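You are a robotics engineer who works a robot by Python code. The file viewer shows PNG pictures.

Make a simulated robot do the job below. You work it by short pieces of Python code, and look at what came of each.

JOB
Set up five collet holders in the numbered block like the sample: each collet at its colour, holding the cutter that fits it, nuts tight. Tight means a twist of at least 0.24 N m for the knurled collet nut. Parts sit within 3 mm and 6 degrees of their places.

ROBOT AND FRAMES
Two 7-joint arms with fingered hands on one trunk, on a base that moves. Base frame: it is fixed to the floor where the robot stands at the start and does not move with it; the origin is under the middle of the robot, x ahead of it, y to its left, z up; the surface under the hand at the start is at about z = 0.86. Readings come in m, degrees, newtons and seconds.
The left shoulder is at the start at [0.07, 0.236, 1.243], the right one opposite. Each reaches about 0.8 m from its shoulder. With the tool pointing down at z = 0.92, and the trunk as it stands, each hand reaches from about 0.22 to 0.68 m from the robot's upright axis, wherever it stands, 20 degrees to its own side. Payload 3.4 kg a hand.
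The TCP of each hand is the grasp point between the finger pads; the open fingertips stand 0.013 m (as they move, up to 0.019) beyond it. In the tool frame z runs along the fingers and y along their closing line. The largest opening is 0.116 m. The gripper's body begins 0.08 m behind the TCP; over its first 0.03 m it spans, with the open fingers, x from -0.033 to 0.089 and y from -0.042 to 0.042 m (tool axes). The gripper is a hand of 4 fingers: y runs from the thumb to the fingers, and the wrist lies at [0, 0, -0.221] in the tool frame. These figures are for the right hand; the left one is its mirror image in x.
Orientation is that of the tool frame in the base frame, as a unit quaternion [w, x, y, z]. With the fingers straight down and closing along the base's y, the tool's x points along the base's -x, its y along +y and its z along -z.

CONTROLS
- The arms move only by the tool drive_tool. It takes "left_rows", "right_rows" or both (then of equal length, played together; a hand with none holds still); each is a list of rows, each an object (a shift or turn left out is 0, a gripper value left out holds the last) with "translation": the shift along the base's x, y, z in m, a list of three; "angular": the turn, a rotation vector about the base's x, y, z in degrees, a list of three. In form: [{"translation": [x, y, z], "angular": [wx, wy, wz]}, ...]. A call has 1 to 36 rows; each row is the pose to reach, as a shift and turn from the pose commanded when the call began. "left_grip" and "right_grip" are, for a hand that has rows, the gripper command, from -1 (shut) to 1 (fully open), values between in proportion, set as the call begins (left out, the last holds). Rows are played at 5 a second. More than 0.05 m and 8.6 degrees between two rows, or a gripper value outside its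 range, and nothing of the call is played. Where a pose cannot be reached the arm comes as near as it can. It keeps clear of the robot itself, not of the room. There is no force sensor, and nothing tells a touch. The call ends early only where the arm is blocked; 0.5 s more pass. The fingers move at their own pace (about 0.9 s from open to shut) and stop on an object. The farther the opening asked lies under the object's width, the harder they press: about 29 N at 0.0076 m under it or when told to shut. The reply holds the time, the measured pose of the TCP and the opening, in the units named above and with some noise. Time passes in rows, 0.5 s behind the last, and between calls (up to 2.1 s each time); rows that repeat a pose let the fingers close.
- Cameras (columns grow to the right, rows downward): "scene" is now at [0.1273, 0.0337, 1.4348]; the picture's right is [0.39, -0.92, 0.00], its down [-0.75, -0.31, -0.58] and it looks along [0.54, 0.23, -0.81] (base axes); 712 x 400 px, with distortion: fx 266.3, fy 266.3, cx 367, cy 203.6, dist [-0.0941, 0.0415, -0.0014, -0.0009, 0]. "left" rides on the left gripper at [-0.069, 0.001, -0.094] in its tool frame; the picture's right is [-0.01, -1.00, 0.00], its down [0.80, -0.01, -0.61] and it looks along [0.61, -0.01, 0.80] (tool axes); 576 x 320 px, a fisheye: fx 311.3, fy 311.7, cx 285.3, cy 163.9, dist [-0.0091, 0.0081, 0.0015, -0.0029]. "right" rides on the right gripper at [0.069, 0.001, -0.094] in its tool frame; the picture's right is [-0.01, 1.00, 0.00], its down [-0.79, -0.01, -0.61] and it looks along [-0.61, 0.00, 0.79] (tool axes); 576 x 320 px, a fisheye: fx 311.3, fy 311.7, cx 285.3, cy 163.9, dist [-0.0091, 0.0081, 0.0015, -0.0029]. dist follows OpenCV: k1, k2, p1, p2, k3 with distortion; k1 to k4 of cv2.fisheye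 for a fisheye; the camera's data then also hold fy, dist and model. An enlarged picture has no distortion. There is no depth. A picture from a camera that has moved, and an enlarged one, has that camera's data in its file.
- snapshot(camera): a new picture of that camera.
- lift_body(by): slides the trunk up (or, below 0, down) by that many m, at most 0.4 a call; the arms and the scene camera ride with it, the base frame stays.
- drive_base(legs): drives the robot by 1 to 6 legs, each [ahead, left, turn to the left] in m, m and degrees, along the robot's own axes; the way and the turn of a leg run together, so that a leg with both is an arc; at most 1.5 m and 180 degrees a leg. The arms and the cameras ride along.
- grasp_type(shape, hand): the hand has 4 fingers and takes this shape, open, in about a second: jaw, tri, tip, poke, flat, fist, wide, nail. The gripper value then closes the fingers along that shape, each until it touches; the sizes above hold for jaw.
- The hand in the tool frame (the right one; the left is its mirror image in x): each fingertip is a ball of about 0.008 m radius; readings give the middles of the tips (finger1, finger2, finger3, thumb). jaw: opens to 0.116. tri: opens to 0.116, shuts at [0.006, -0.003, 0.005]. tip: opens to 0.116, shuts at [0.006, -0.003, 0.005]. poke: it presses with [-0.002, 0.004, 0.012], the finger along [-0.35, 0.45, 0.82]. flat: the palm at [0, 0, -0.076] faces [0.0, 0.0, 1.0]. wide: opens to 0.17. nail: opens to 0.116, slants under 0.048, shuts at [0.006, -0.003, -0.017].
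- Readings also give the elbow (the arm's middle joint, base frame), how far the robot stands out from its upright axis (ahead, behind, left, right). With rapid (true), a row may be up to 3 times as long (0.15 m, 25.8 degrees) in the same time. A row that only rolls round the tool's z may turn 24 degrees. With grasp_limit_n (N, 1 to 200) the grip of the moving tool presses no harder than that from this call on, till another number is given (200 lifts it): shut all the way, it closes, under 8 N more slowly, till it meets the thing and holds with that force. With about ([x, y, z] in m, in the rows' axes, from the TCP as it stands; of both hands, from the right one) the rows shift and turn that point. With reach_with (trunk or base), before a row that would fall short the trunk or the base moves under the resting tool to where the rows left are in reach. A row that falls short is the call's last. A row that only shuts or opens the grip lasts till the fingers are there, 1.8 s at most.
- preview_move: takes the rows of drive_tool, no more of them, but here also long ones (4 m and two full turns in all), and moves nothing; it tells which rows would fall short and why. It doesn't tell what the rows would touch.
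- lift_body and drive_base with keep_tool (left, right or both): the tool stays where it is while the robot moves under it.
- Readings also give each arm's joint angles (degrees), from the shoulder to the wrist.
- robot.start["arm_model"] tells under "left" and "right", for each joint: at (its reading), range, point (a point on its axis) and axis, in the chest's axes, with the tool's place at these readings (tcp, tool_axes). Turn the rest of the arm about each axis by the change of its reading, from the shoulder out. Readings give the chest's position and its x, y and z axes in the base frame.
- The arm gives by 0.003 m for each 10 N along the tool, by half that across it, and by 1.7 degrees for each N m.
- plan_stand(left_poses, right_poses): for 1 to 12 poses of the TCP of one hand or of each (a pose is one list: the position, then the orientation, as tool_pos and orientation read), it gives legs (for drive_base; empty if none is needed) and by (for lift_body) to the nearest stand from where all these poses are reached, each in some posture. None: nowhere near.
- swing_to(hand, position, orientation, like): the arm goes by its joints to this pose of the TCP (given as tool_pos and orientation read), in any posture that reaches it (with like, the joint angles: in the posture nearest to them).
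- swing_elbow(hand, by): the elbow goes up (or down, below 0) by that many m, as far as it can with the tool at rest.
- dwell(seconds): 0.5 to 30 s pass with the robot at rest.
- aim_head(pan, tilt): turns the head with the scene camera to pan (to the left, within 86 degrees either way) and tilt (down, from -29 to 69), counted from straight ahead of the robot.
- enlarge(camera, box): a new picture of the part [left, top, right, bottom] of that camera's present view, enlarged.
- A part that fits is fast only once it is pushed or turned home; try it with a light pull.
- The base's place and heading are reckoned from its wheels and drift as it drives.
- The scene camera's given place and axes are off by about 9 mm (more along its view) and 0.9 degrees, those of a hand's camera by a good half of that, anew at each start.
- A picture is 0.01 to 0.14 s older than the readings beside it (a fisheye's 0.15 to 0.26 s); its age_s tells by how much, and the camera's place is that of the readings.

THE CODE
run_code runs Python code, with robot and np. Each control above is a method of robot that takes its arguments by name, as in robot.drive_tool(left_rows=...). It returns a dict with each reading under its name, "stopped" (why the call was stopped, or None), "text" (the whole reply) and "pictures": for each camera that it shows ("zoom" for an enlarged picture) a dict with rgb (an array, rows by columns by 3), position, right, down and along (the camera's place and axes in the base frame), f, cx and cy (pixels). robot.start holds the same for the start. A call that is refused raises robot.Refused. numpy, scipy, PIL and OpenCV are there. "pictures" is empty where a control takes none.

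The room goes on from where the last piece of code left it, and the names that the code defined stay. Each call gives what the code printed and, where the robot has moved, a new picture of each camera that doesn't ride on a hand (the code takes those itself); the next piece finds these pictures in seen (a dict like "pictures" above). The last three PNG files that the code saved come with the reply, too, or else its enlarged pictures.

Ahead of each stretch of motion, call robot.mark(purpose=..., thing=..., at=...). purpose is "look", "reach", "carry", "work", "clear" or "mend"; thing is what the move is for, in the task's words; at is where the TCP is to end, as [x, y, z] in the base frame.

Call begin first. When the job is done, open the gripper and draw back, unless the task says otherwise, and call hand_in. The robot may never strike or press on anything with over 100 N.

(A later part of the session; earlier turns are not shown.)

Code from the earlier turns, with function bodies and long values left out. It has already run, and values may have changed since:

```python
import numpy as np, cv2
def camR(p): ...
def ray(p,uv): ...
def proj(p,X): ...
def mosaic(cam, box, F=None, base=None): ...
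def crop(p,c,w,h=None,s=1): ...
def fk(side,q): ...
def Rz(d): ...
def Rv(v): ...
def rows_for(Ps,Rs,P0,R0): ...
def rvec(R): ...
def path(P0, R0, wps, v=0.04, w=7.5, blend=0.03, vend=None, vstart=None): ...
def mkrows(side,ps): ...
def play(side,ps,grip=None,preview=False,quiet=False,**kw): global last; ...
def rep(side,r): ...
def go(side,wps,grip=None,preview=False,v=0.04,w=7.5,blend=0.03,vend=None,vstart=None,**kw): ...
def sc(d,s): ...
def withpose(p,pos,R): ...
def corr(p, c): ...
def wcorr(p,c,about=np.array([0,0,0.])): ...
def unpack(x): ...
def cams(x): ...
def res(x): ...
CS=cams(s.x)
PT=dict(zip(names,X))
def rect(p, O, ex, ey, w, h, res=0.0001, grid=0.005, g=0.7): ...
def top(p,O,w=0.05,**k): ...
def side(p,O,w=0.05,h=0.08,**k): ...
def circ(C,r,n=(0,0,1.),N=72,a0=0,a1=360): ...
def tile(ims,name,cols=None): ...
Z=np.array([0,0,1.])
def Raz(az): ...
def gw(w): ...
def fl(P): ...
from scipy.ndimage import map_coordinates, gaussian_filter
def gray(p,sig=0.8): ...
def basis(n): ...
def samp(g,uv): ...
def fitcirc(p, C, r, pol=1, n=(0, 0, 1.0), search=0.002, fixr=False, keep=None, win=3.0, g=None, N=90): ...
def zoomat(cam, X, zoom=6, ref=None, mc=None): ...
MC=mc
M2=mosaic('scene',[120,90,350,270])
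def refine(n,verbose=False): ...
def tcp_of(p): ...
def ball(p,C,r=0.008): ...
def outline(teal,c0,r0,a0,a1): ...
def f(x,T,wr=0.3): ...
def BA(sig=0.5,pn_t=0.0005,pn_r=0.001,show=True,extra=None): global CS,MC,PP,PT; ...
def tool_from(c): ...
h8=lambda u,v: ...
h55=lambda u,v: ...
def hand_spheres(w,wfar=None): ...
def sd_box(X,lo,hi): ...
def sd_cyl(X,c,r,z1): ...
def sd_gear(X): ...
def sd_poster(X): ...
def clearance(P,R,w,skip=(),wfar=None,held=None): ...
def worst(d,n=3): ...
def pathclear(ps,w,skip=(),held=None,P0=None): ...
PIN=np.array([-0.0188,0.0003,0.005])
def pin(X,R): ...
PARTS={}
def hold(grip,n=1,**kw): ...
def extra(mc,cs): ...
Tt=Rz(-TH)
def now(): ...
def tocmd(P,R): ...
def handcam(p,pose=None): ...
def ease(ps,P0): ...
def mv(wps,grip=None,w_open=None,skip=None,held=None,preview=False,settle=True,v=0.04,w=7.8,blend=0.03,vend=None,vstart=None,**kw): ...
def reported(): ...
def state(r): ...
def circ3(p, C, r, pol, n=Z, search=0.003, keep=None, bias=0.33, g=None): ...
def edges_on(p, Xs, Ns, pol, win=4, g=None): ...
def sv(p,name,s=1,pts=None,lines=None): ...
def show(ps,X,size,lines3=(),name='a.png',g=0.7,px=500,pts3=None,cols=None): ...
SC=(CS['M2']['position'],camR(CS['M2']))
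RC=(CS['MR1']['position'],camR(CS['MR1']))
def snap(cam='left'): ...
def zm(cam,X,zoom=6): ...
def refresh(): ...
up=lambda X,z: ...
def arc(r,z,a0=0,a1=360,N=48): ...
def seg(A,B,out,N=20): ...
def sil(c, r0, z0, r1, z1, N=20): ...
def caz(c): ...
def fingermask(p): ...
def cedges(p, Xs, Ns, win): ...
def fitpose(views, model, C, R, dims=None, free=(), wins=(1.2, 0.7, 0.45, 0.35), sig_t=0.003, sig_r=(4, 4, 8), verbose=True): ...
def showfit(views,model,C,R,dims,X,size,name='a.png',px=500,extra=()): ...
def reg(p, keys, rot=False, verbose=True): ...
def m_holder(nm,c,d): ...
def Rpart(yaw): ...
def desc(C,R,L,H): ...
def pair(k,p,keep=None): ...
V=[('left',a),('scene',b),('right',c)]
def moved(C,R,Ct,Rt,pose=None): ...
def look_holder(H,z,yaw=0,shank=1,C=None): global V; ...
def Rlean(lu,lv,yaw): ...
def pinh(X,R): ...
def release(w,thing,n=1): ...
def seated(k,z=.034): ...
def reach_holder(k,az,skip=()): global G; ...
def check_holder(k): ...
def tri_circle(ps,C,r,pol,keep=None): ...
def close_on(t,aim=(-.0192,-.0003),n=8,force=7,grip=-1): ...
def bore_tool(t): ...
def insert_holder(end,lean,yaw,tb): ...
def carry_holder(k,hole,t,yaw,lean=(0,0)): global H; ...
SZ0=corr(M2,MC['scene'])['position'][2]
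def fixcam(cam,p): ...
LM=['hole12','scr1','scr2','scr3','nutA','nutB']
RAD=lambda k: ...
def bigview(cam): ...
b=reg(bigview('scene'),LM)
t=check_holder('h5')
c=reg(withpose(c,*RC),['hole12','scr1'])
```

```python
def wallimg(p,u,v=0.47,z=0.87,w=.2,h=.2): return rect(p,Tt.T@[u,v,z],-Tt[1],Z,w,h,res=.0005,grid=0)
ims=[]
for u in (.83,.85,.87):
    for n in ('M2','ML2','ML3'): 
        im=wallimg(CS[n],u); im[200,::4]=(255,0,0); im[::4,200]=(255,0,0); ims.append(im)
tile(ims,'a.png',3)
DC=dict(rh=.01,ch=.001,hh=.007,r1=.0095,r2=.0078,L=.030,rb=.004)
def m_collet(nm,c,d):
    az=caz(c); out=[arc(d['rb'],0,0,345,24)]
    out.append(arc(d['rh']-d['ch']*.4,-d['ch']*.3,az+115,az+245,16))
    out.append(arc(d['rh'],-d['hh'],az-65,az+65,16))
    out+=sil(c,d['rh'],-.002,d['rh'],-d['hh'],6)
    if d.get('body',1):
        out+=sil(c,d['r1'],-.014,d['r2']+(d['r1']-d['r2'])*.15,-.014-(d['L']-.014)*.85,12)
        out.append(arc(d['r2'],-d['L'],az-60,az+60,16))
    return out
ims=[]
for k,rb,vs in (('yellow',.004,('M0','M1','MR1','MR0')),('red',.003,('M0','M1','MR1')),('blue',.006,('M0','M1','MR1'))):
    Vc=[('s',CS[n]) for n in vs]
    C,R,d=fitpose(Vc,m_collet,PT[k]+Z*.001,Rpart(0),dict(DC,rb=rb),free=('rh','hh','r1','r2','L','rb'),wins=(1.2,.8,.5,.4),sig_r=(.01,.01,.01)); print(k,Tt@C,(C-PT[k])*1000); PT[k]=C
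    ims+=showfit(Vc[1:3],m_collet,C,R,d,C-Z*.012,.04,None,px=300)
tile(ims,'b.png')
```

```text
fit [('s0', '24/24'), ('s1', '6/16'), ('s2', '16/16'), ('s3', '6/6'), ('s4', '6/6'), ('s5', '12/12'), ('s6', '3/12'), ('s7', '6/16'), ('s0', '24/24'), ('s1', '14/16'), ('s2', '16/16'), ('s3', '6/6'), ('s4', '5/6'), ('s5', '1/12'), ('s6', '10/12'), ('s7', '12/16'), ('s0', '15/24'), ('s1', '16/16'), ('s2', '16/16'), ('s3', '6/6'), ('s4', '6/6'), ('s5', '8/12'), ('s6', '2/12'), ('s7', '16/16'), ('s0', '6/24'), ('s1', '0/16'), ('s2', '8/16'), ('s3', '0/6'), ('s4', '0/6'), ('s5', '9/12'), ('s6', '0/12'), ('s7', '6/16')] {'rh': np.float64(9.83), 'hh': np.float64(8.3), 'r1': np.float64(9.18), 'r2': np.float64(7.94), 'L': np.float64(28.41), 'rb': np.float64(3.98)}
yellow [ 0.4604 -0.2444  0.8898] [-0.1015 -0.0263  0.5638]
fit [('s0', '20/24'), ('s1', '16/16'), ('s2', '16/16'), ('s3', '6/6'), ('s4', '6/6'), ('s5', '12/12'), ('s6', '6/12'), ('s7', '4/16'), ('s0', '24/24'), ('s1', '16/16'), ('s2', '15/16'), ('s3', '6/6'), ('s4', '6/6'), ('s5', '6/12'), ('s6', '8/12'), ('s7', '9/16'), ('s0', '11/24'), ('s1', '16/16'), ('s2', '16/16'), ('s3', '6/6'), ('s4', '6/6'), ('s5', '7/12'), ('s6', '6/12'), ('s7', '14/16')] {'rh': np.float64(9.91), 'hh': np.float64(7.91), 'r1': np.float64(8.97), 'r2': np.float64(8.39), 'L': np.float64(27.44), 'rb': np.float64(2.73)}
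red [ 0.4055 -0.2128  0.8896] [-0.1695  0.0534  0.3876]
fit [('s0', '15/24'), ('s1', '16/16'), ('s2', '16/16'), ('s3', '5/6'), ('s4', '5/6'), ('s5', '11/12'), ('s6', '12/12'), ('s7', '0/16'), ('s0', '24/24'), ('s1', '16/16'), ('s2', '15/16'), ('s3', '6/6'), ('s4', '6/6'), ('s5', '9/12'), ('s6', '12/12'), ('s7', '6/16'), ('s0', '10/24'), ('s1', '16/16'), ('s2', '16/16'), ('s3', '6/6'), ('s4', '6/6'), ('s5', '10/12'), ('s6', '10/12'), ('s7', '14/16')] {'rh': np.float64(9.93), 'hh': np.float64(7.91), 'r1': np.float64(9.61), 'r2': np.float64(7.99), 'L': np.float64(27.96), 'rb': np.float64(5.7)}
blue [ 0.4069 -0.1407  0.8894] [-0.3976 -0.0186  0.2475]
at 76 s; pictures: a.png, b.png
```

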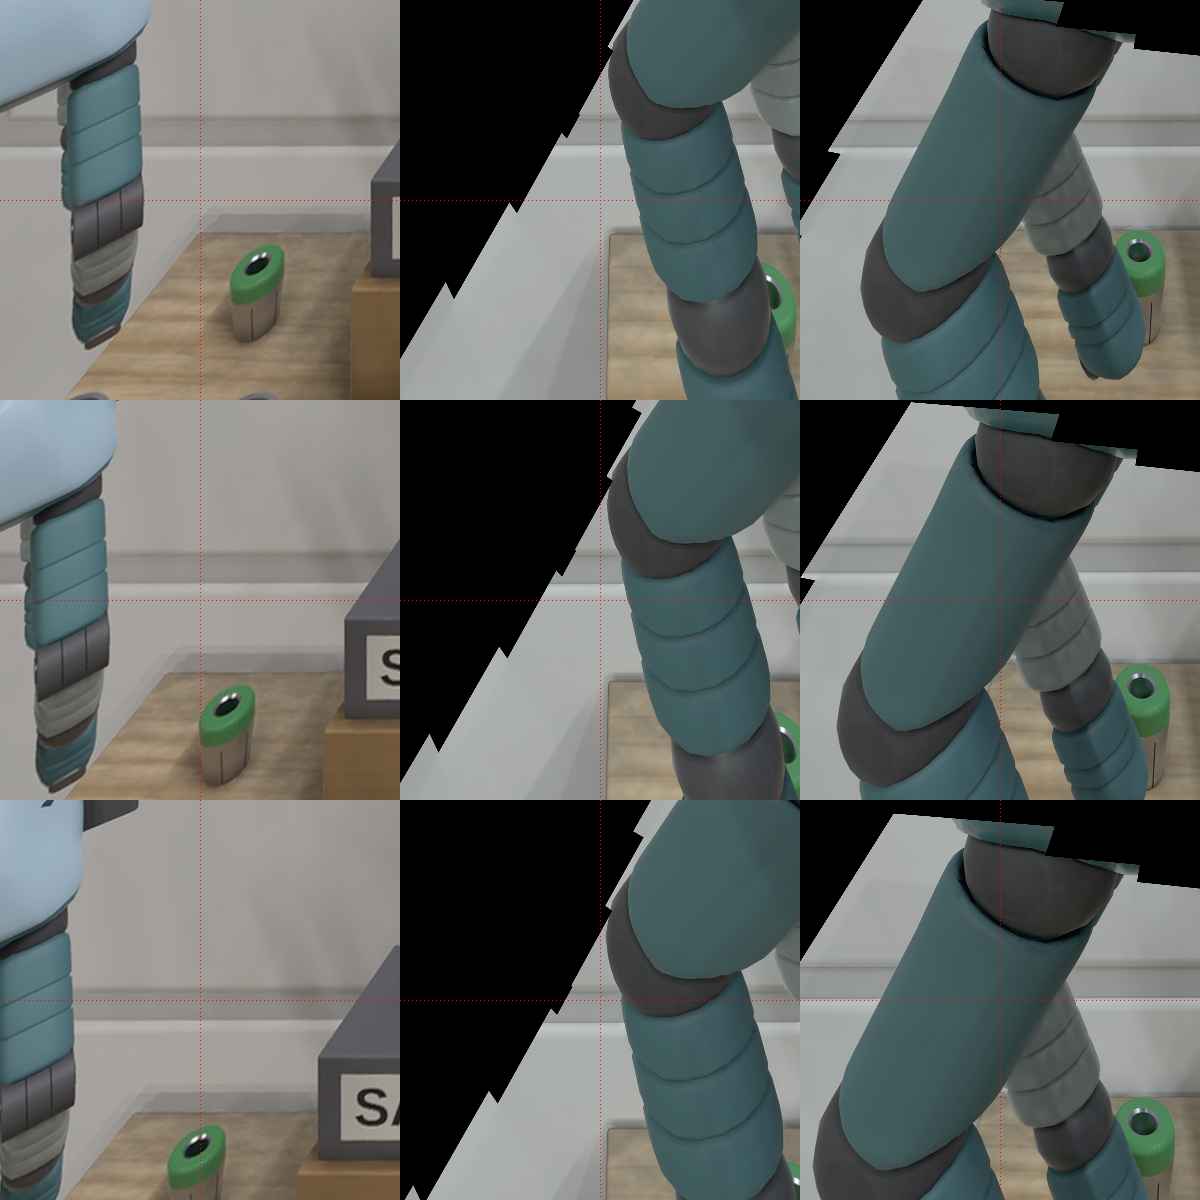

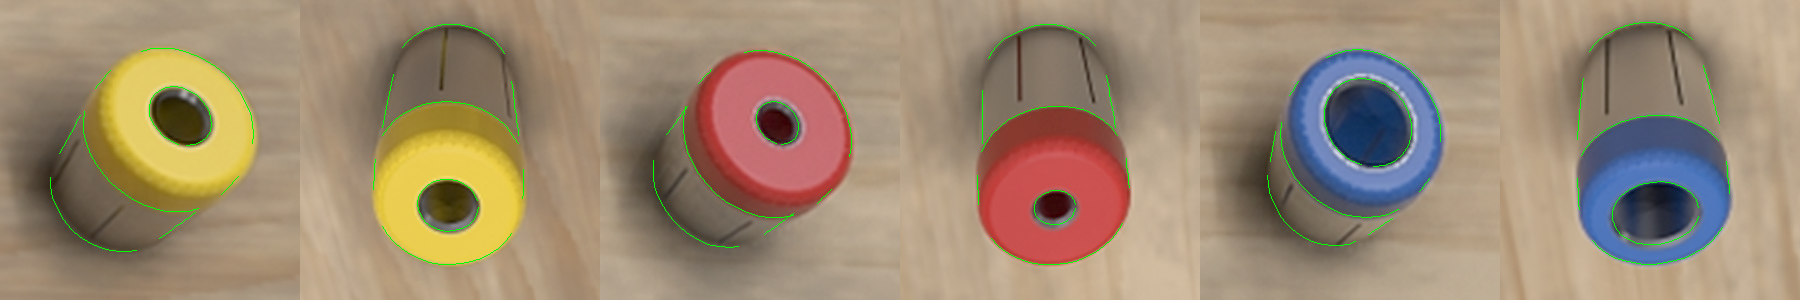

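```python
UW=0.838; DC.update(rh=.00995,hh=.008,r1=.0092,r2=.008,L=.0285)
for k,rb,vs in (('green',.005,('M0','M1','M2','ML3')),('white',.007,('M1','M2','MR0','ML3'))):
    Vc=[('s',CS[n]) for n in vs]
    C,R,d=fitpose(Vc,m_collet,up(PT[k],.8897),Rpart(0),dict(DC,rb=rb),free=('rb',),wins=(1.2,.8,.5,.4),sig_r=(.01,.01,.01),verbose=False); print(k,Tt@C,(C-PT[k])*1000,d['rb']); PT[k]=C
    showfit(Vc,m_collet,C,R,d,C-Z*.012,.04,'a.png' if k=='green' else 'b.png',px=300)
seated('hole12'); refresh()
def Rt(az,tilt): return Raz(az)@Rv([0,tilt,0])    # tilt>0: wrist leans toward the camera side
print(Tt@Rt(180,20)[:,2])
for k in ('white','green','blue','red','yellow'):
    res_=[]
    for az in range(30,215,10):
        for tl in (0,10,20,30):
            c=clearance(*pinh(PT[k]-Z*.0055,Rt(az,tl)),.030,skip=[k]); res_.append((worst(c,1)[0][1],az,tl,worst(c,1)[0][0]))
    for tl in (0,10,20,30): print(k,tl,sorted([x for x in res_ if x[2]==tl],reverse=True)[:4])
```

```text
green [0.7799 0.4035 0.8893] [0.1002 0.2635 0.0719] 0.004103050305275853
white [0.7607 0.1526 0.8895] [ 1.3762  0.9071 -0.0084] 0.006972682774266441
[ 0.342  -0.     -0.9397]
white 0 [(6.0, 110, 0, 'sample'), (3.3, 120, 0, 'nutC'), (2.9, 100, 0, 'sample'), (1.8, 60, 0, 'rack')]
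white 10 [(-2.7, 120, 10, 'sample'), (-3.1, 130, 10, 'sample'), (-6.7, 60, 10, 'sample'), (-7.8, 140, 10, 'sample')]
white 20 [(-2.3, 120, 20, 'sample'), (-7.6, 130, 20, 'sample'), (-10.8, 190, 20, 'sample'), (-11.6, 140, 20, 'sample')]
white 30 [(-8.6, 210, 30, 'sample'), (-9.0, 190, 30, 'sample'), (-9.3, 200, 30, 'sample'), (-13.2, 180, 30, 'sample')]
green 0 [(0.4, 70, 0, 'wall'), (-1.2, 80, 0, 'wall'), (-1.4, 90, 0, 'wall'), (-3.5, 60, 0, 'wall')]
green 10 [(4.4, 170, 10, 'wall'), (4.3, 190, 10, 'wall'), (3.7, 180, 10, 'wall'), (-1.4, 90, 10, 'wall')]
green 20 [(11.4, 180, 20, 'sample'), (9.5, 190, 20, 'sample'), (9.4, 170, 20, 'sample'), (5.5, 160, 20, 'wall')]
green 30 [(11.9, 170, 30, 'sample'), (11.4, 180, 30, 'sample'), (11.1, 160, 30, 'wall'), (8.5, 190, 30, 'sample')]
blue 0 [(6.6, 60, 0, 'red'), (5.6, 170, 0, 'gearbox'), (4.7, 100, 0, 'gearbox'), (4.6, 40, 0, 'red')]
blue 10 [(10.2, 170, 10, 'gearbox'), (9.0, 180, 10, 'gearbox'), (7.8, 160, 10, 'gearbox'), (7.6, 190, 10, 'gearbox')]
blue 20 [(15.6, 170, 20, 'table'), (15.2, 180, 20, 'gearbox'), (14.6, 160, 20, 'gearbox'), (14.0, 190, 20, 'gearbox')]
blue 30 [(15.6, 180, 30, 'table'), (15.6, 170, 30, 'table'), (15.6, 160, 30, 'table'), (15.6, 150, 30, 'gearbox')]
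red 0 [(11.5, 80, 0, 'yellow'), (11.0, 70, 0, 'yellow'), (10.8, 50, 0, 'gearbox'), (10.0, 60, 0, 'yellow')]
red 10 [(13.5, 80, 10, 'yellow'), (12.1, 70, 10, 'yellow'), (11.3, 150, 10, 'gearbox'), (9.9, 60, 10, 'yellow')]
red 20 [(15.8, 150, 20, 'table'), (15.8, 80, 20, 'table'), (13.2, 70, 20, 'yellow'), (11.9, 160, 20, 'yellow')]
red 30 [(15.8, 140, 30, 'table'), (15.8, 80, 30, 'table'), (15.6, 90, 30, 'yellow'), (15.1, 210, 30, 'yellow')]
yellow 0 [(16.0, 120, 0, 'table'), (16.0, 110, 0, 'table'), (15.4, 130, 0, 'gearbox'), (12.0, 100, 0, 'gearbox')]
yellow 10 [(16.0, 120, 10, 'table'), (16.0, 110, 10, 'table'), (11.2, 130, 10, 'gearbox'), (10.2, 100, 10, 'gearbox')]
yellow 20 [(10.8, 210, 20, 'gearbox'), (10.2, 100, 20, 'gearbox'), (8.2, 120, 20, 'gearbox'), (7.6, 160, 20, 'gearbox')]
yellow 30 [(11.9, 200, 30, 'gearbox'), (10.2, 210, 30, 'red'), (8.6, 160, 30, 'gearbox'), (5.9, 120, 30, 'gearbox')]
at 76 s; pictures: a.png, b.png
```

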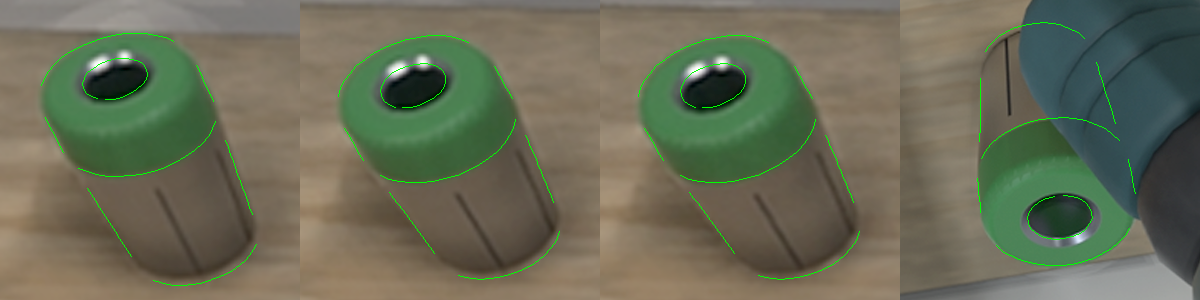

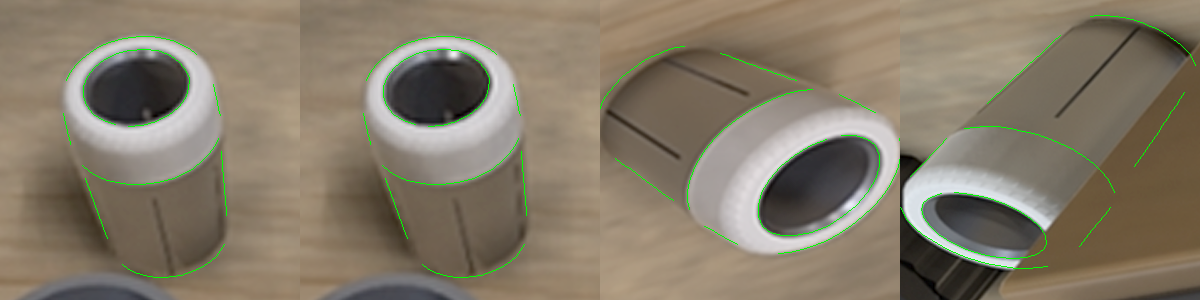

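```python
P,R=tool_from(CS['ML2']); S=hand_spheres(.0504); q=crop(CS['M2'],proj(CS['M2'],P+R@[-.01,0,-.1]),900,800)
sv(q,'a.png',1,lines=[ball(q,P+R@s_[:3],s_[3]) for s_ in S if s_[2]<-.08])
for k in ('white',):
    res_=[]
    for az in range(60,160,5):
        for tl in (0,-5,-10,-15):
            c=clearance(*pinh(PT[k]-Z*.0055,Rt(az,tl)),.030,skip=[k]); res_.append((worst(c,1)[0][1],az,tl,worst(c,2)))
    print(sorted(res_,reverse=True)[:6])
```

```text
[(7.4, 105, -5, [('nutC', 7.4), ('wall', 8.0)]), (7.3, 105, -10, [('wall', 7.3), ('nutC', 7.6)]), (6.0, 110, 0, [('sample', 6.0), ('wall', 6.6)]), (5.9, 105, -15, [('table', 5.9), ('wall', 6.7)]), (5.8, 105, 0, [('sample', 5.8), ('nutC', 8.2)]), (5.6, 110, -5, [('wall', 5.6), ('nutC', 8.8)])]
at 76 s; pictures: a.png
```

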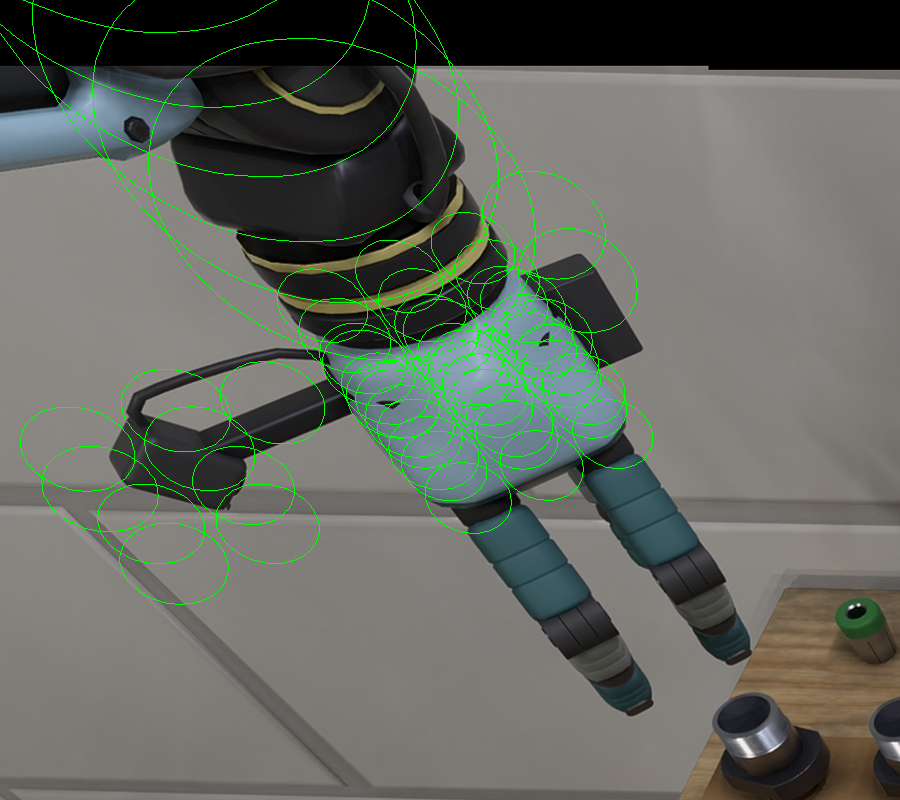

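```python
RB=dict(red=.003,yellow=.004,green=.005,blue=.006,white=.007)
def m_head(nm,c,d):
    az=caz(c); out=[arc(d['rb'],0,0,345,24),arc(d['rh']-.0004,-.0003,az+125,az+235,16),arc(d['rh'],-d['hh'],az-50,az+50,16)]
    if d.get('body',1): out.append(arc(d['r2'],-d['L'],az-60,az+60,16))
    return out
def check_collet(k,C0=None,body=1,sig_r=(.3,.3,.01),name='a.png'):
    C0=PT[k] if C0 is None else C0; a=zm('left',C0-Z*.01,3); P,R=now(); d=dict(DC,rb=RB[k],body=body)
    C1,R1,_=fitpose([('left',a)],m_head,C0,Rpart(0),d,wins=(2,1.2,.7,.4),sig_r=sig_r); t=(C1-P)@R
    print('top-map',np.round(Tt@(C1-C0)*1000,2),'in tool',t,'lean',np.round(np.degrees((Tt@R1[:,2])[:2]),2))
    showfit([('left',a)],m_head,C1,R1,d,C0-Z*.01,.06,name,px=420); return C1,R1
def reach_collet(k,Rg,via=None,zc=.985,skip=()):
    G=PT[k]-Z*.0055; P,R=now(); X0=P+R@PIN
    robot.mark(purpose='reach',thing=k+' collet',at=fl(pinh(G,Rg)[0]))
    wps=[pin(up(X0,zc),R)]+(via or [])+[pinh(up(G,zc),Rg),pinh(G,Rg)]
    r=mv(wps,grip=gw(.030),w_open=.031,skip=list(skip),v=0.04,blend=.022,vend=.005)
    return check_collet(k)
release(.033,'collet holder')
C1,R1=reach_collet('white',Rt(105,-5))
```

```text
released 77.3 0.0337
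clear [('Hhole12', 1.7), ('white', 4.7), ('wall', 7.7), ('nutC', 7.7)]
t 80.8 pin(table) [0.7602 0.1523 0.884 ] reported-mine mm [ 0.6  0.7 -1.4] deg [-0.07  0.03  0.6 ] w 0.0299 q [58.6, 37.8, -57.2, 57.9, -120.1, 90.7, 50.9] cz 1.2436
fit [('l0', '12/24'), ('l1', '9/16'), ('l2', '14/16'), ('l3', '10/16')] {}
top-map [-0.18  0.64  0.71] in tool [-0.0202 -0.0003 -0.0011] lean [-0.26  1.41]
at 81 s; pictures: scene, a.png
```

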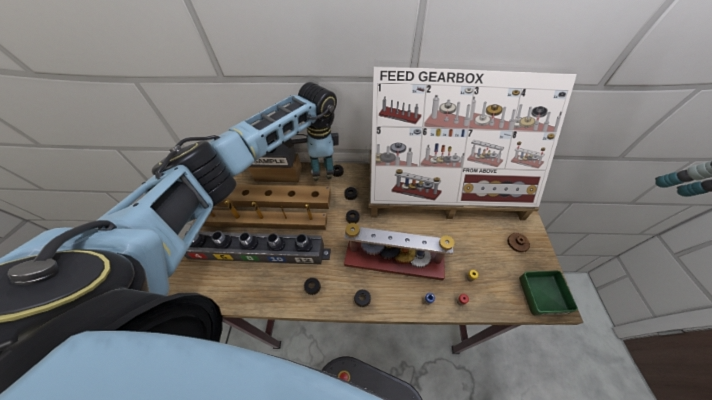

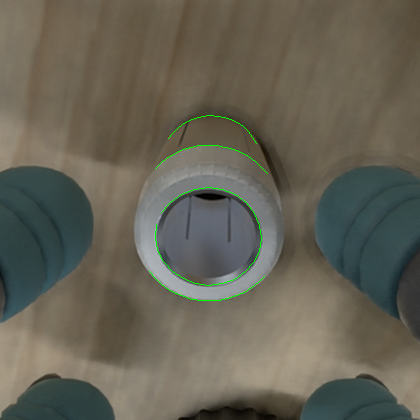

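```python
H=PT['hole12']; b=reg(zm('scene',H+Z*.03,6),['hh10','hh8','scr1']); c=reg(zm('right',H+Z*.03,6),['hh10','hh8','hh6'])
X,e=tri_circle([b,c],H+Z*.034,.0103,1); print(np.round(Tt@(X-H)*1000,2),np.round(np.array(e)*1000,2)); PT['hh12']=X
def axis_in_tool(C):
    P,R=now(); t=(C-P)@R; d=-Z@R; return t+d*(0.0045-t[2])/d[2]
t=axis_in_tool(C1); print(t)
r=close_on(t,aim=(-.0191,.0002),n=7,force=5); C1,R1=check_collet('white',sig_r=(2,2,.01))
```

```text
reg ['hh10', 'scr1'] [ 0.61 -0.37 -0.14] [-0.01  0.02 -0.07] rms 0.1
reg ['hh10', 'hh8', 'hh6'] [-0.05  0.18  0.02] [-0.03  0.    0.  ] rms 0.06
[ 0.32  0.09 33.92] [0.04 0.04]
[-0.0197 -0.0003  0.0045]
closed t 82.7 near gap 15.8 far gap -3.3 mid [-0.0188  0.0019  0.0042]
fit [('l0', '10/24'), ('l1', '8/16'), ('l2', '5/16'), ('l3', '11/16')] {}
top-map [-0.14  0.79  2.87] in tool [-0.0199  0.0001 -0.0033] lean [ 4.19 -0.29]
at 83 s; pictures: scene, a.png
```

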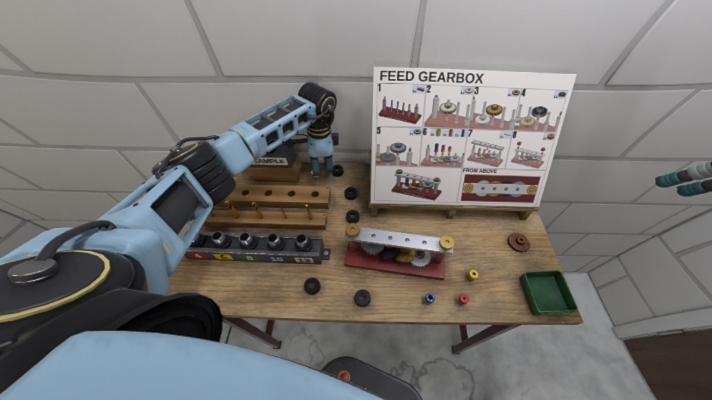

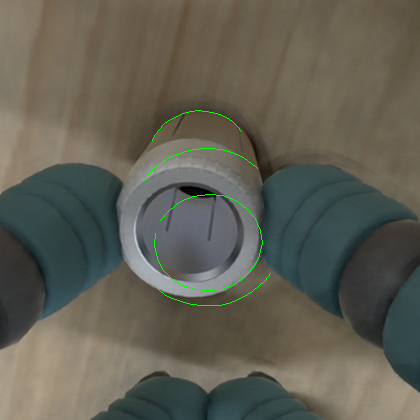

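```python
lib12=r'''
def gmag(p):
    if '_gm' not in p:
        ch=[gaussian_filter((p['rgb'][...,i].astype(np.float32)/255.)**0.6,1.2) for i in range(3)]
        p['_gm']=[np.gradient(g) for g in ch]
    return p['_gm']
def score(p,polys,shifts):
    G=gmag(p); tot=np.zeros(len(shifts))
    for X in polys:
        uv=proj(p,X); tn=np.gradient(uv,axis=0); nr=np.c_[tn[:,1],-tn[:,0]]; nr/=np.linalg.norm(nr,axis=1)[:,None]+1e-12
        q=uv[None]+shifts[:,None]; d=np.sqrt(sum((samp(gx,q)*nr[:,0]+samp(gy,q)*nr[:,1])**2 for gy,gx in G))
        tot+=np.sqrt(np.minimum(d,.06)).sum(1)
    return tot
def coarse(nm,p,model,C,R,d,rng=.004,leans=(0,),depths=(0,)):
    px=((C-p['position'])@p['along'])/p['f']; k=int(rng/px); st=max(1,int(.00025/px))
    sh=np.stack(np.meshgrid(np.arange(-k,k+1,st),np.arange(-k,k+1,st)),-1).reshape(-1,2).astype(float); best=(-1,)
    dv=(C-p['position']); dv/=np.linalg.norm(dv)
    for dd in depths:
      for a in leans:
        for b in leans:
            R1=Rv([a,b,0])@R; C1=C+dv*dd; s=score(p,[C1+X@R1.T for X,_ in model(nm,(p['position']-C1)@R1,d)],sh); i=s.argmax()
            if s[i]>best[0]: best=(s[i],C1,R1,sh[i])
    _,C1,R1,s=best; dr=ray(p,proj(p,C1)+s); return p['position']+dr*np.linalg.norm(C1-p['position']),R1
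'''
open('lib12.py','w').write(lib12); exec(lib12)
def check_collet(k,C0=None,R0=None,body=1,sig_r=(.3,.3,.01),name='a.png',leans=(0,),others=()):
    C0=PT[k] if C0 is None else C0; R0=Rpart(0) if R0 is None else R0; a=zm('left',C0-Z*.01,3); P,R=now(); d=dict(DC,rb=RB[k],body=body)
    C1,R1=coarse('left',a,m_head,C0,R0,d,leans=leans,depths=(-.002,0,.002))
    VV=[('left',a)]+list(others)
    C1,R1,_=fitpose(VV,m_head,C1,R1,d,wins=(.8,.6,.4),sig_r=sig_r); t=(C1-P)@R
    print('top-map',np.round(Tt@(C1-C0)*1000,2),'in tool',t,'lean',np.round(np.degrees((Tt@R1[:,2])[:2]),2))
    showfit(VV,m_head,C1,R1,d,C0-Z*.01,.06,name,px=420); return C1,R1
C1,R1=check_collet('white',sig_r=(3,3,.01),leans=(-6,-3,0,3,6))
b=zm('scene',PT['white'],6); show([b],PT['white'],.07,[C1+x@R1.T for x,_ in m_head('s',(b['position']-C1)@R1,dict(DC,rb=.007))],'b.png',px=420); print(r['left_fingertips'])
```

```text
fit [('l0', '23/24'), ('l1', '15/16'), ('l2', '12/16'), ('l3', '8/16')] {}
top-map [-2.93  1.56  2.45] in tool [-0.0213  0.0026 -0.0027] lean [-2.15  1.37]
[[-0.0191, 0.0178, 0.0042], [0.0192, 0.007, 0.0041], [0.0193, -0.0057, 0.0041], [-0.0185, -0.014, 0.0041]]
at 83 s; pictures: a.png, b.png
```

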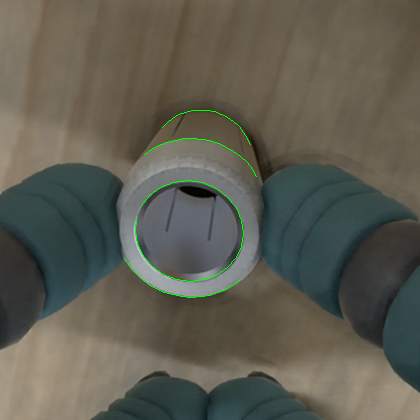

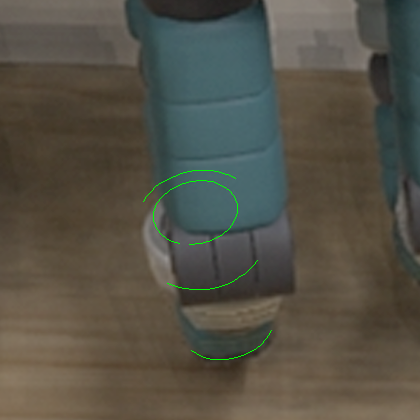

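```python
P,R=now(); t0_=(C1-P)@R; Rin=R.T@R1
robot.mark(purpose='carry',thing='white collet',at=fl(pinh(PT['hh12']+Z*.008,R)[0]))
r=mv([(P+Z*.004,R)],v=0.004); print(r['left_fingertips'])
P,R=now(); C1,R1=check_collet('white',P+R@t0_,R@Rin,sig_r=(3,3,.01),leans=(-3,0,3))
```

```text
t 84.0 pin(table) [0.7605 0.153  0.8881] reported-mine mm [ 0.   0.9 -0.7] deg [-0.14 -0.03  0.45] w 0.0089 q [58.7, 38.4, -57.0, 58.9, -119.8, 91.2, 51.1] cz 1.2436
[[-0.0191, 0.0178, 0.0042], [0.0192, 0.007, 0.0041], [0.0193, -0.0057, 0.0041], [-0.0191, -0.0133, 0.004]]
fit [('l0', '21/24'), ('l1', '13/16'), ('l2', '15/16'), ('l3', '15/16')] {}
top-map [ 0.18  0.09 -0.16] in tool [-0.0214  0.0024 -0.0026] lean [-0.52  1.22]
at 84 s; pictures: scene, a.png
```

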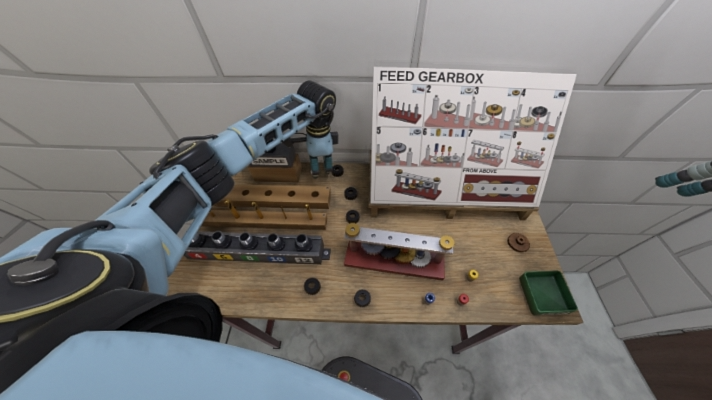

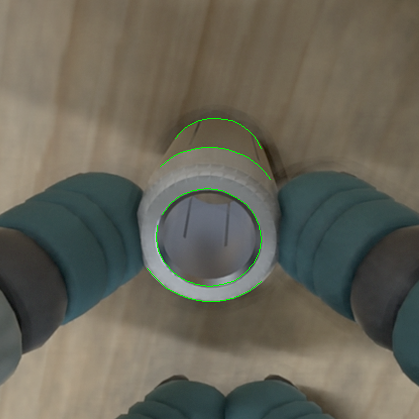

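```python
def upright(Rp,Rh,az):
    # part orientation, upright, such that the hand's heading is az
    n=Rp[:,2]; Q=Rv(np.degrees(np.cross(n,Z))); x=Tt@(Q@Rh)[:,0]; cur=np.degrees(np.arctan2(-x[1],-x[0]))
    return Rz(az-cur)@Q@Rp
def m_collet2(nm,c,d):
    if nm=='left': return m_head(nm,c,d)
    az=caz(c); return sil(c,d['r1'],-.014,d['r2']+.0002,-.026,12)+[arc(d['r2'],-d['L'],az-60,az+60,16),arc(d['rh'],-d['hh'],az-65,az+65,16)]
def look_collet(k,n_,C0,R0,body=1):
    global V
    T_=PT['hh%d'%n_]; d=dict(DC,rb=RB[k],body=body); X=C0-Z*.02; lm=[x for x in HH if x!='hh%d'%n_ and x not in FILLED]
    a=zm('left',X,2.6); b=reg(zm('scene',X,6),lm+['scr1','scr3'],verbose=False); c=reg(zm('right',X,6),lm,verbose=False); P,R=now()
    toward=a['position']-T_; toward[2]=0; toward/=np.linalg.norm(toward)
    Cb,rr,e,f=fitcirc(a,T_,.0103,1,fixr=True,search=.0015,keep=lambda D:D@toward>0.1); print('bore seen-map (left)',np.round(Tt@(Cb-T_)*1000,2),round(f,2))
    if f>.6: a=withpose(a,a['position']-(Cb-T_),camR(a)); sh=Cb-T_
    else: sh=0*Z
    C1,R1=coarse('left',a,m_head,C0-sh,R0,d,rng=.003,leans=(-3,0,3),depths=(-.001,.001))
    V=[('left',a),('scene',b),('right',c)]
    for VV in (V[:1],V):
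        C2,R2,_=fitpose(VV,m_collet2,C1,R1,d,wins=(1,.7,.4),sig_r=(3,3,.01),verbose=len(VV)>1); desc(C2,R2,.0295,T_); print('  in tool',(C2+sh-P)@R)
    showfit(V,m_collet2,C2,R2,d,X,.07,px=480,extra=[circ(T_,.0103)]); return C2,R2
HH=['hh4','hh6','hh8','hh10','hh12']; FILLED=set()
def carry_collet(k,n_,C,Rp,az,zc=.99,via=None,hover=.0315):
    T_=PT['hh%d'%n_]; P,R=now(); PARTS.pop(k,None); Ru=upright(Rp,R,az)
    held=np.array([np.r_[(C-Rp[:,2]*z-P)@R,.009] for z in (.009,.015,.021)])
    fin=moved(C,Rp,T_+Z*hover,Ru)
    robot.mark(purpose='carry',thing=k+' collet',at=fl(fin[0]-Z*.02))
    wps=[moved(C,Rp,up(C,zc),Rp)]+[moved(C,Rp,X,upright(Rp,R,a_)) for X,a_ in (via or [])]+[moved(C,Rp,up(T_,max(zc,.985)),Ru),fin]
    r=mv(wps,w_open=.018,skip=['table','Hhole%d'%n_],held=held,v=0.036,blend=.02,vstart=.005,vend=.003)
    return look_collet(k,n_,T_+Z*hover,Ru)
C1,R1=carry_collet('white',12,C1,R1,125)
```

```text
clear [('nutC', 8.3), ('wall', 11.6), ('sample', 12.1), ('c8', 17.7)]
t 87.2 pin(table) [0.5159 0.1389 0.961 ] reported-mine mm [-0.7 -0.2  0.2] deg [ 0.   -0.08  0.08] w 0.0088 q [44.0, 66.2, -52.5, 128.8, -104.3, 101.7, 113.1] cz 1.2417
bore seen-map (left) [0.82 1.99 0.  ] 0.67
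top-H [-0.73 -2.05 31.4 ] end-H [-0.71 -2.19  1.9 ] lean(u,v) deg [-0.04  0.28] yaw 19.99
  in tool [-0.0213  0.0024 -0.0025]
fit [('l0', '18/24'), ('l1', '8/16'), ('l2', '16/16'), ('l3', '9/16'), ('s0', '0/12'), ('s1', '0/12'), ('s2', '6/16'), ('s3', '0/16'), ('r0', '12/12'), ('r1', '8/12'), ('r2', '0/16'), ('r3', '8/16')] {}
top-H [-0.68 -2.13 31.14] end-H [-0.7  -2.2   1.64] lean(u,v) deg [0.03 0.14] yaw 19.99
  in tool [-0.0211  0.0024 -0.0022]
at 87 s; pictures: scene, a.png
```

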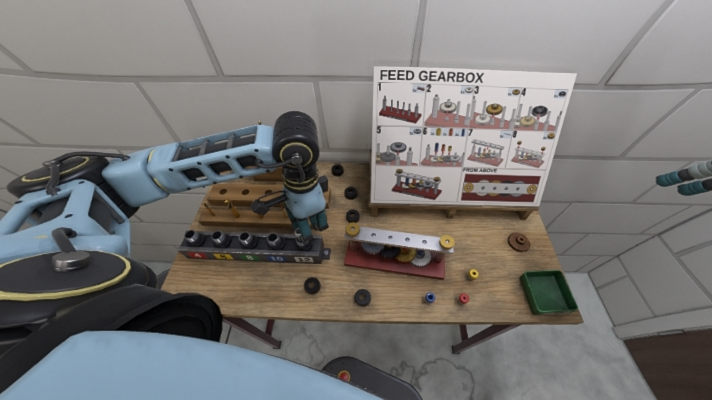

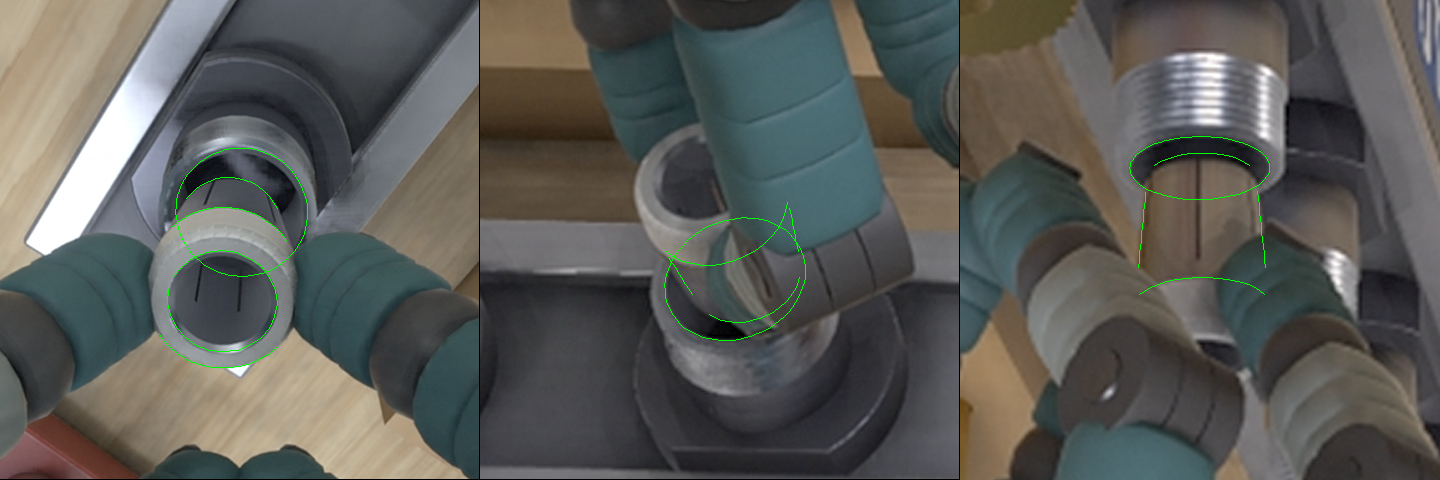

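```python
a=handcam(V[0][1]); T_=PT['hh12']; toward=a['position']-T_; toward[2]=0; toward/=np.linalg.norm(toward)
Cb,rr,e,f=fitcirc(a,T_,.0103,1,fixr=True,search=.0012,keep=lambda D:D@toward>0.0,g=np.minimum(gray(a),.33)); print('bore seen-map (left)',np.round(Tt@(Cb-T_)*1000,2),round(f,2))
P,R=now(); C=P+R@[-.0213,.0024,-.0024]; d_=Cb-C; d_[2]=0; print(Tt@d_)
r=mv([(P+d_-Z*.004,R),(P+d_-Z*(.0315-.0145),R)],v=0.007,blend=.002,vend=.003)
P,R=now(); C1,R1=check_collet('white',P+R@[-.0213,.0024,-.0024],body=0,sig_r=(1,1,.01))
release(.028,'white collet',n=2)
C1,R1=check_collet('white',T_+Z*.006,body=0,name=None)
a=zm('left',T_,3); b=zm('scene',T_,6); c=zm('right',T_,6); show([a,b,c],T_,.06,[circ(C1,.007)],'b.png',px=420)
```

```text
bore seen-map (left) [0.6  0.94 0.  ] 0.64
[0.0006 0.001  0.    ]
t 88.6 pin(table) [0.5165 0.1399 0.944 ] reported-mine mm [-0.  -0.1 -0.9] deg [-0.04 -0.17  0.15] w 0.0088 q [42.2, 66.2, -53.8, 127.9, -106.7, 99.4, 112.3] cz 1.2417
fit [('l0', '19/24'), ('l1', '10/16'), ('l2', '16/16')] {}
top-map [ 0.05 -0.08  0.11] in tool [-0.0212  0.0024 -0.0025] lean [ 0.32 -0.86]
released 89.9 0.0272
fit [('l0', '20/24'), ('l1', '4/16'), ('l2', '9/16')] {}
top-map [ 0.27  1.18 -0.42] in tool [-0.0207  0.0025  0.0063] lean [0.18 2.59]
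at 90 s; pictures: scene, a.png, b.png
```

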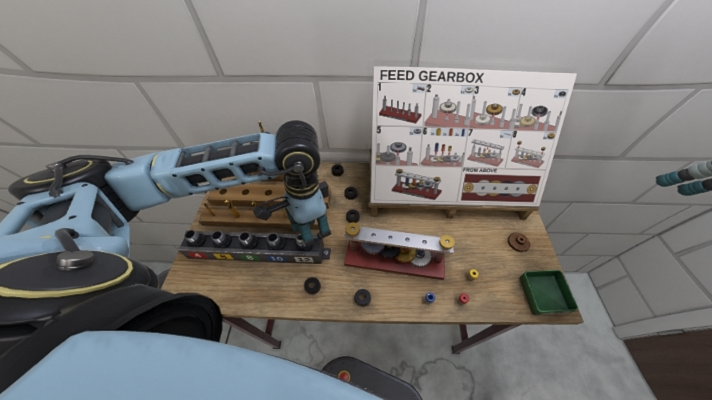

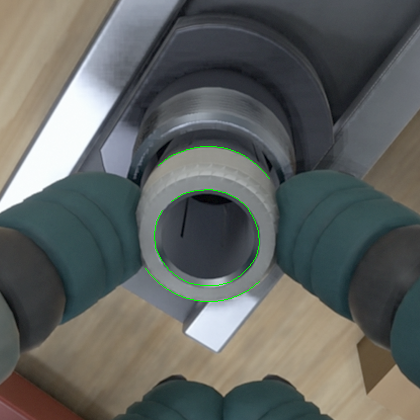

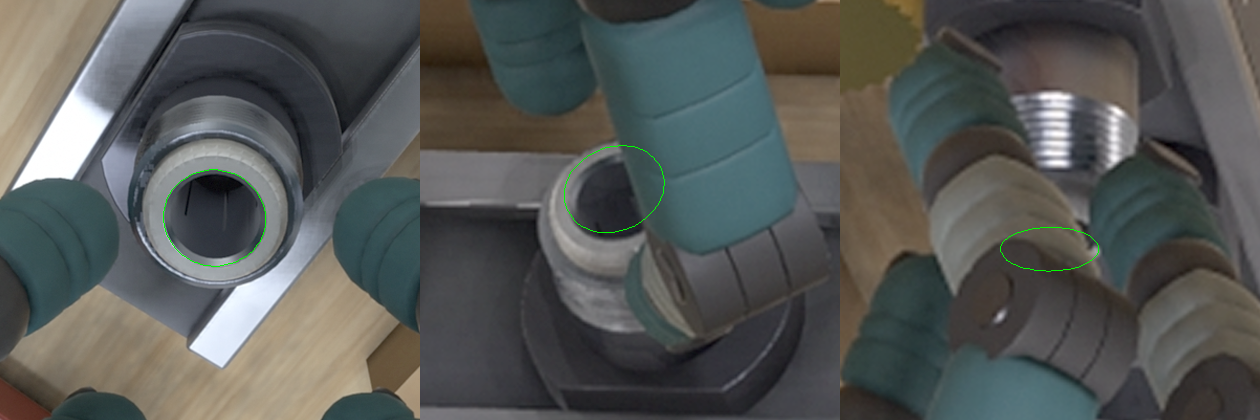

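```python
def filled(n_,k):
    FILLED.add('hh%d'%n_); PARTS['K%d'%n_]=[(PT['hh%d'%n_]+Z*.006,.01)]
filled(12,'white')
Rg=Rt(178,22)
C1,R1=reach_collet('green',Rg,via=[pinh(Tt.T@[.66,.37,.995],Rt(168,17))],zc=.985)
def measure_seated(k,n_):
    T_=PT['hh%d'%n_]; lm=[x for x in HH if x not in FILLED]
    b=reg(zm('scene',T_,6),lm+['scr1','scr3'],verbose=False); c=reg(zm('right',T_,6),lm,verbose=False)
    d=dict(DC,rb=RB[k],body=0); m=lambda nm,c,d:m_head(nm,c,d)[:2]; VV=[('scene',b),('right',c)]
    C,R,_=fitpose(VV,m,T_+Z*.005,Rpart(0),d,wins=(1.5,1,.6,.4),sig_r=(.3,.3,.01)); print(k,'top-nose',np.round(Tt@(C-T_)*1000,2))
    showfit(VV,m,C,R,d,T_,.05,'b.png',px=350); return C
KT={}; KT[12]=measure_seated('white',12)
```

```text
clear [('K12', 4.6), ('green', 4.7), ('Hhole12', 7.4), ('sample', 11.5)]
t 94.6 pin(table) [0.7801 0.4029 0.8839] reported-mine mm [-0.   0.6 -0.7] deg [-0.34 -0.03  0.06] w 0.0293 q [37.1, 77.0, -50.9, 68.1, -98.1, 52.2, 99.1] cz 1.2421
fit [('l0', '3/24'), ('l1', '16/16'), ('l2', '16/16'), ('l3', '14/16')] {}
top-map [-0.28 -1.57  0.69] in tool [-0.0169  0.0013 -0.0008] lean [-0.36 -0.42]
fit [('s0', '24/24'), ('s1', '16/16'), ('r0', '20/24'), ('r1', '16/16')] {}
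white top-nose [-0.08  0.1   4.19]
at 95 s; pictures: scene, a.png, b.png
```

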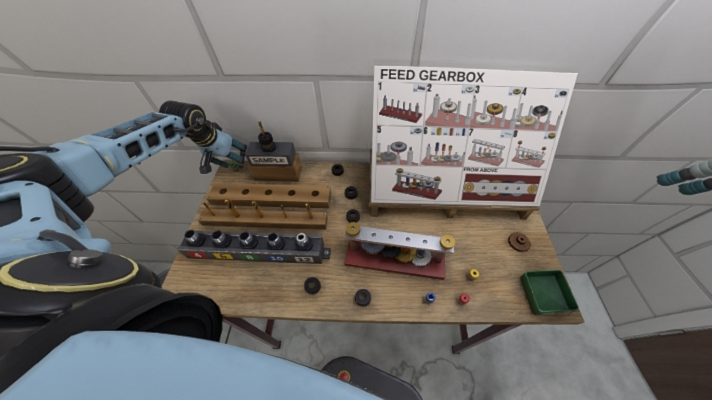

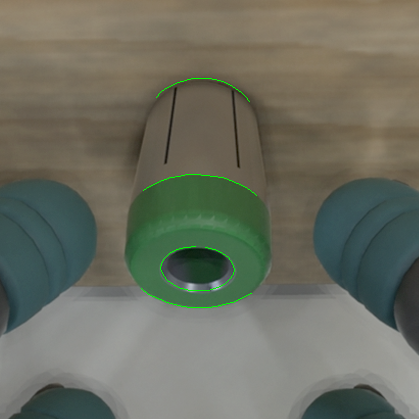

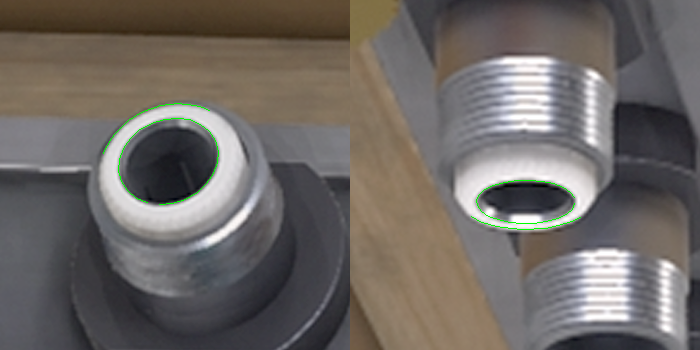

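```python
RB.update(green=.0048,yellow=.0038,red=.0028,blue=.0058)
t=axis_in_tool(C1); print(t)
r=close_on(t,aim=(-.0191,.0012),n=7,force=5); C1,R1=check_collet('green',sig_r=(3,3,.01),leans=(-6,-3,0,3,6)); print(axis_in_tool(C1))
```

```text
[-0.019   0.0013  0.0045]
closed t 96.7 near gap 16.8 far gap -4.0 mid [-0.0189  0.0016  0.0037]
fit [('l0', '10/24'), ('l1', '16/16'), ('l2', '16/16'), ('l3', '14/16')] {}
top-map [-0.28 -2.38  0.74] in tool [-0.0168  0.0021 -0.0009] lean [ 0.28 -0.72]
[-0.019   0.0021  0.0045]
at 97 s; pictures: scene, a.png
```

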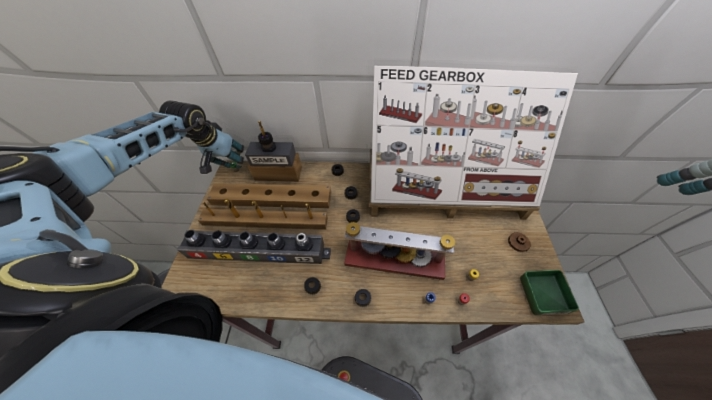

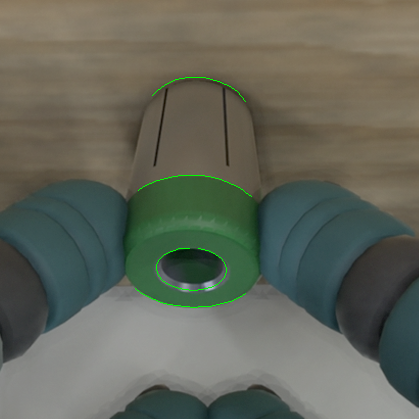

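```python
def see_bore(a,T_):
    toward=a['position']-T_; toward[2]=0; toward/=np.linalg.norm(toward)
    Cb,rr,e,f=fitcirc(a,T_,.0103,1,fixr=True,search=.0013,keep=lambda D:D@toward>0.0,g=np.minimum(gray(a),.33)); return Cb,f
def look_collet(k,n_,C0,R0,body=1):
    global V,SH
    T_=PT['hh%d'%n_]; d=dict(DC,rb=RB[k],body=body); X=C0-Z*.02; lm=[x for x in HH if x!='hh%d'%n_ and x not in FILLED]
    a=zm('left',X,2.6); b=reg(zm('scene',X,6),lm+['scr1','scr3'],verbose=False); c=reg(zm('right',X,6),lm,verbose=False); P,R=now()
    Cb,f=see_bore(a,T_); print('bore seen-map (left)',np.round(Tt@(Cb-T_)*1000,2),round(f,2))
    sh=Cb-T_ if f>.5 else 0*Z; a=withpose(a,a['position']-sh,camR(a)); SH=sh
    C1,R1=coarse('left',a,m_head,C0-sh,R0,d,rng=.003,leans=(-3,0,3),depths=(-.001,.001))
    V=[('left',a),('scene',b),('right',c)]
    for VV in (V[1:],V[:1],V):
        C2,R2,_=fitpose(VV,m_collet2,C1,R1,d,wins=(1,.7,.4),sig_r=(3,3,.01),verbose=len(VV)>2); desc(C2,R2,.0295,T_)
    print('  in tool',(C2+sh-P)@R)
    showfit(V,m_collet2,C2,R2,d,X,.07,px=440,extra=[circ(T_,.0103)]); return C2,R2
C1,R1=carry_collet('green',8,C1,R1,118,zc=.996,via=[(Tt.T@[.68,.385,.996],165)])
```

```text
clear [('wall', 14.0), ('sample', 15.7), ('c12', 16.2), ('block', 33.5)]
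t 100.5 pin(table) [0.5149 0.2677 0.9625] reported-mine mm [-0.2 -0.1  1. ] deg [-0.07 -0.03  0.42] w 0.0101 q [47.4, 124.8, -75.6, 138.1, -75.4, 39.1, 56.2] cz 1.2438
bore seen-map (left) [-0.14  2.07  0.  ] 0.6
top-H [ 0.51 -2.68 30.98] end-H [-1.15 -3.23  1.53] lean(u,v) deg [3.24 1.06] yaw -60.31
top-H [ 0.43 -2.51 31.22] end-H [ 0.4  -2.82  1.72] lean(u,v) deg [0.05 0.59] yaw -60.29
fit [('l0', '10/24'), ('l1', '10/16'), ('l2', '15/16'), ('l3', '16/16'), ('s0', '4/12'), ('s1', '0/12'), ('s2', '0/16'), ('s3', '5/16'), ('r0', '0/12'), ('r1', '3/12'), ('r2', '7/16'), ('r3', '1/16')] {}
top-H [ 0.4  -2.55 31.2 ] end-H [ 0.3  -2.86  1.7 ] lean(u,v) deg [0.19 0.59] yaw -60.29
  in tool [-0.0164  0.0021 -0.0004]
at 100 s; pictures: scene, a.png
```

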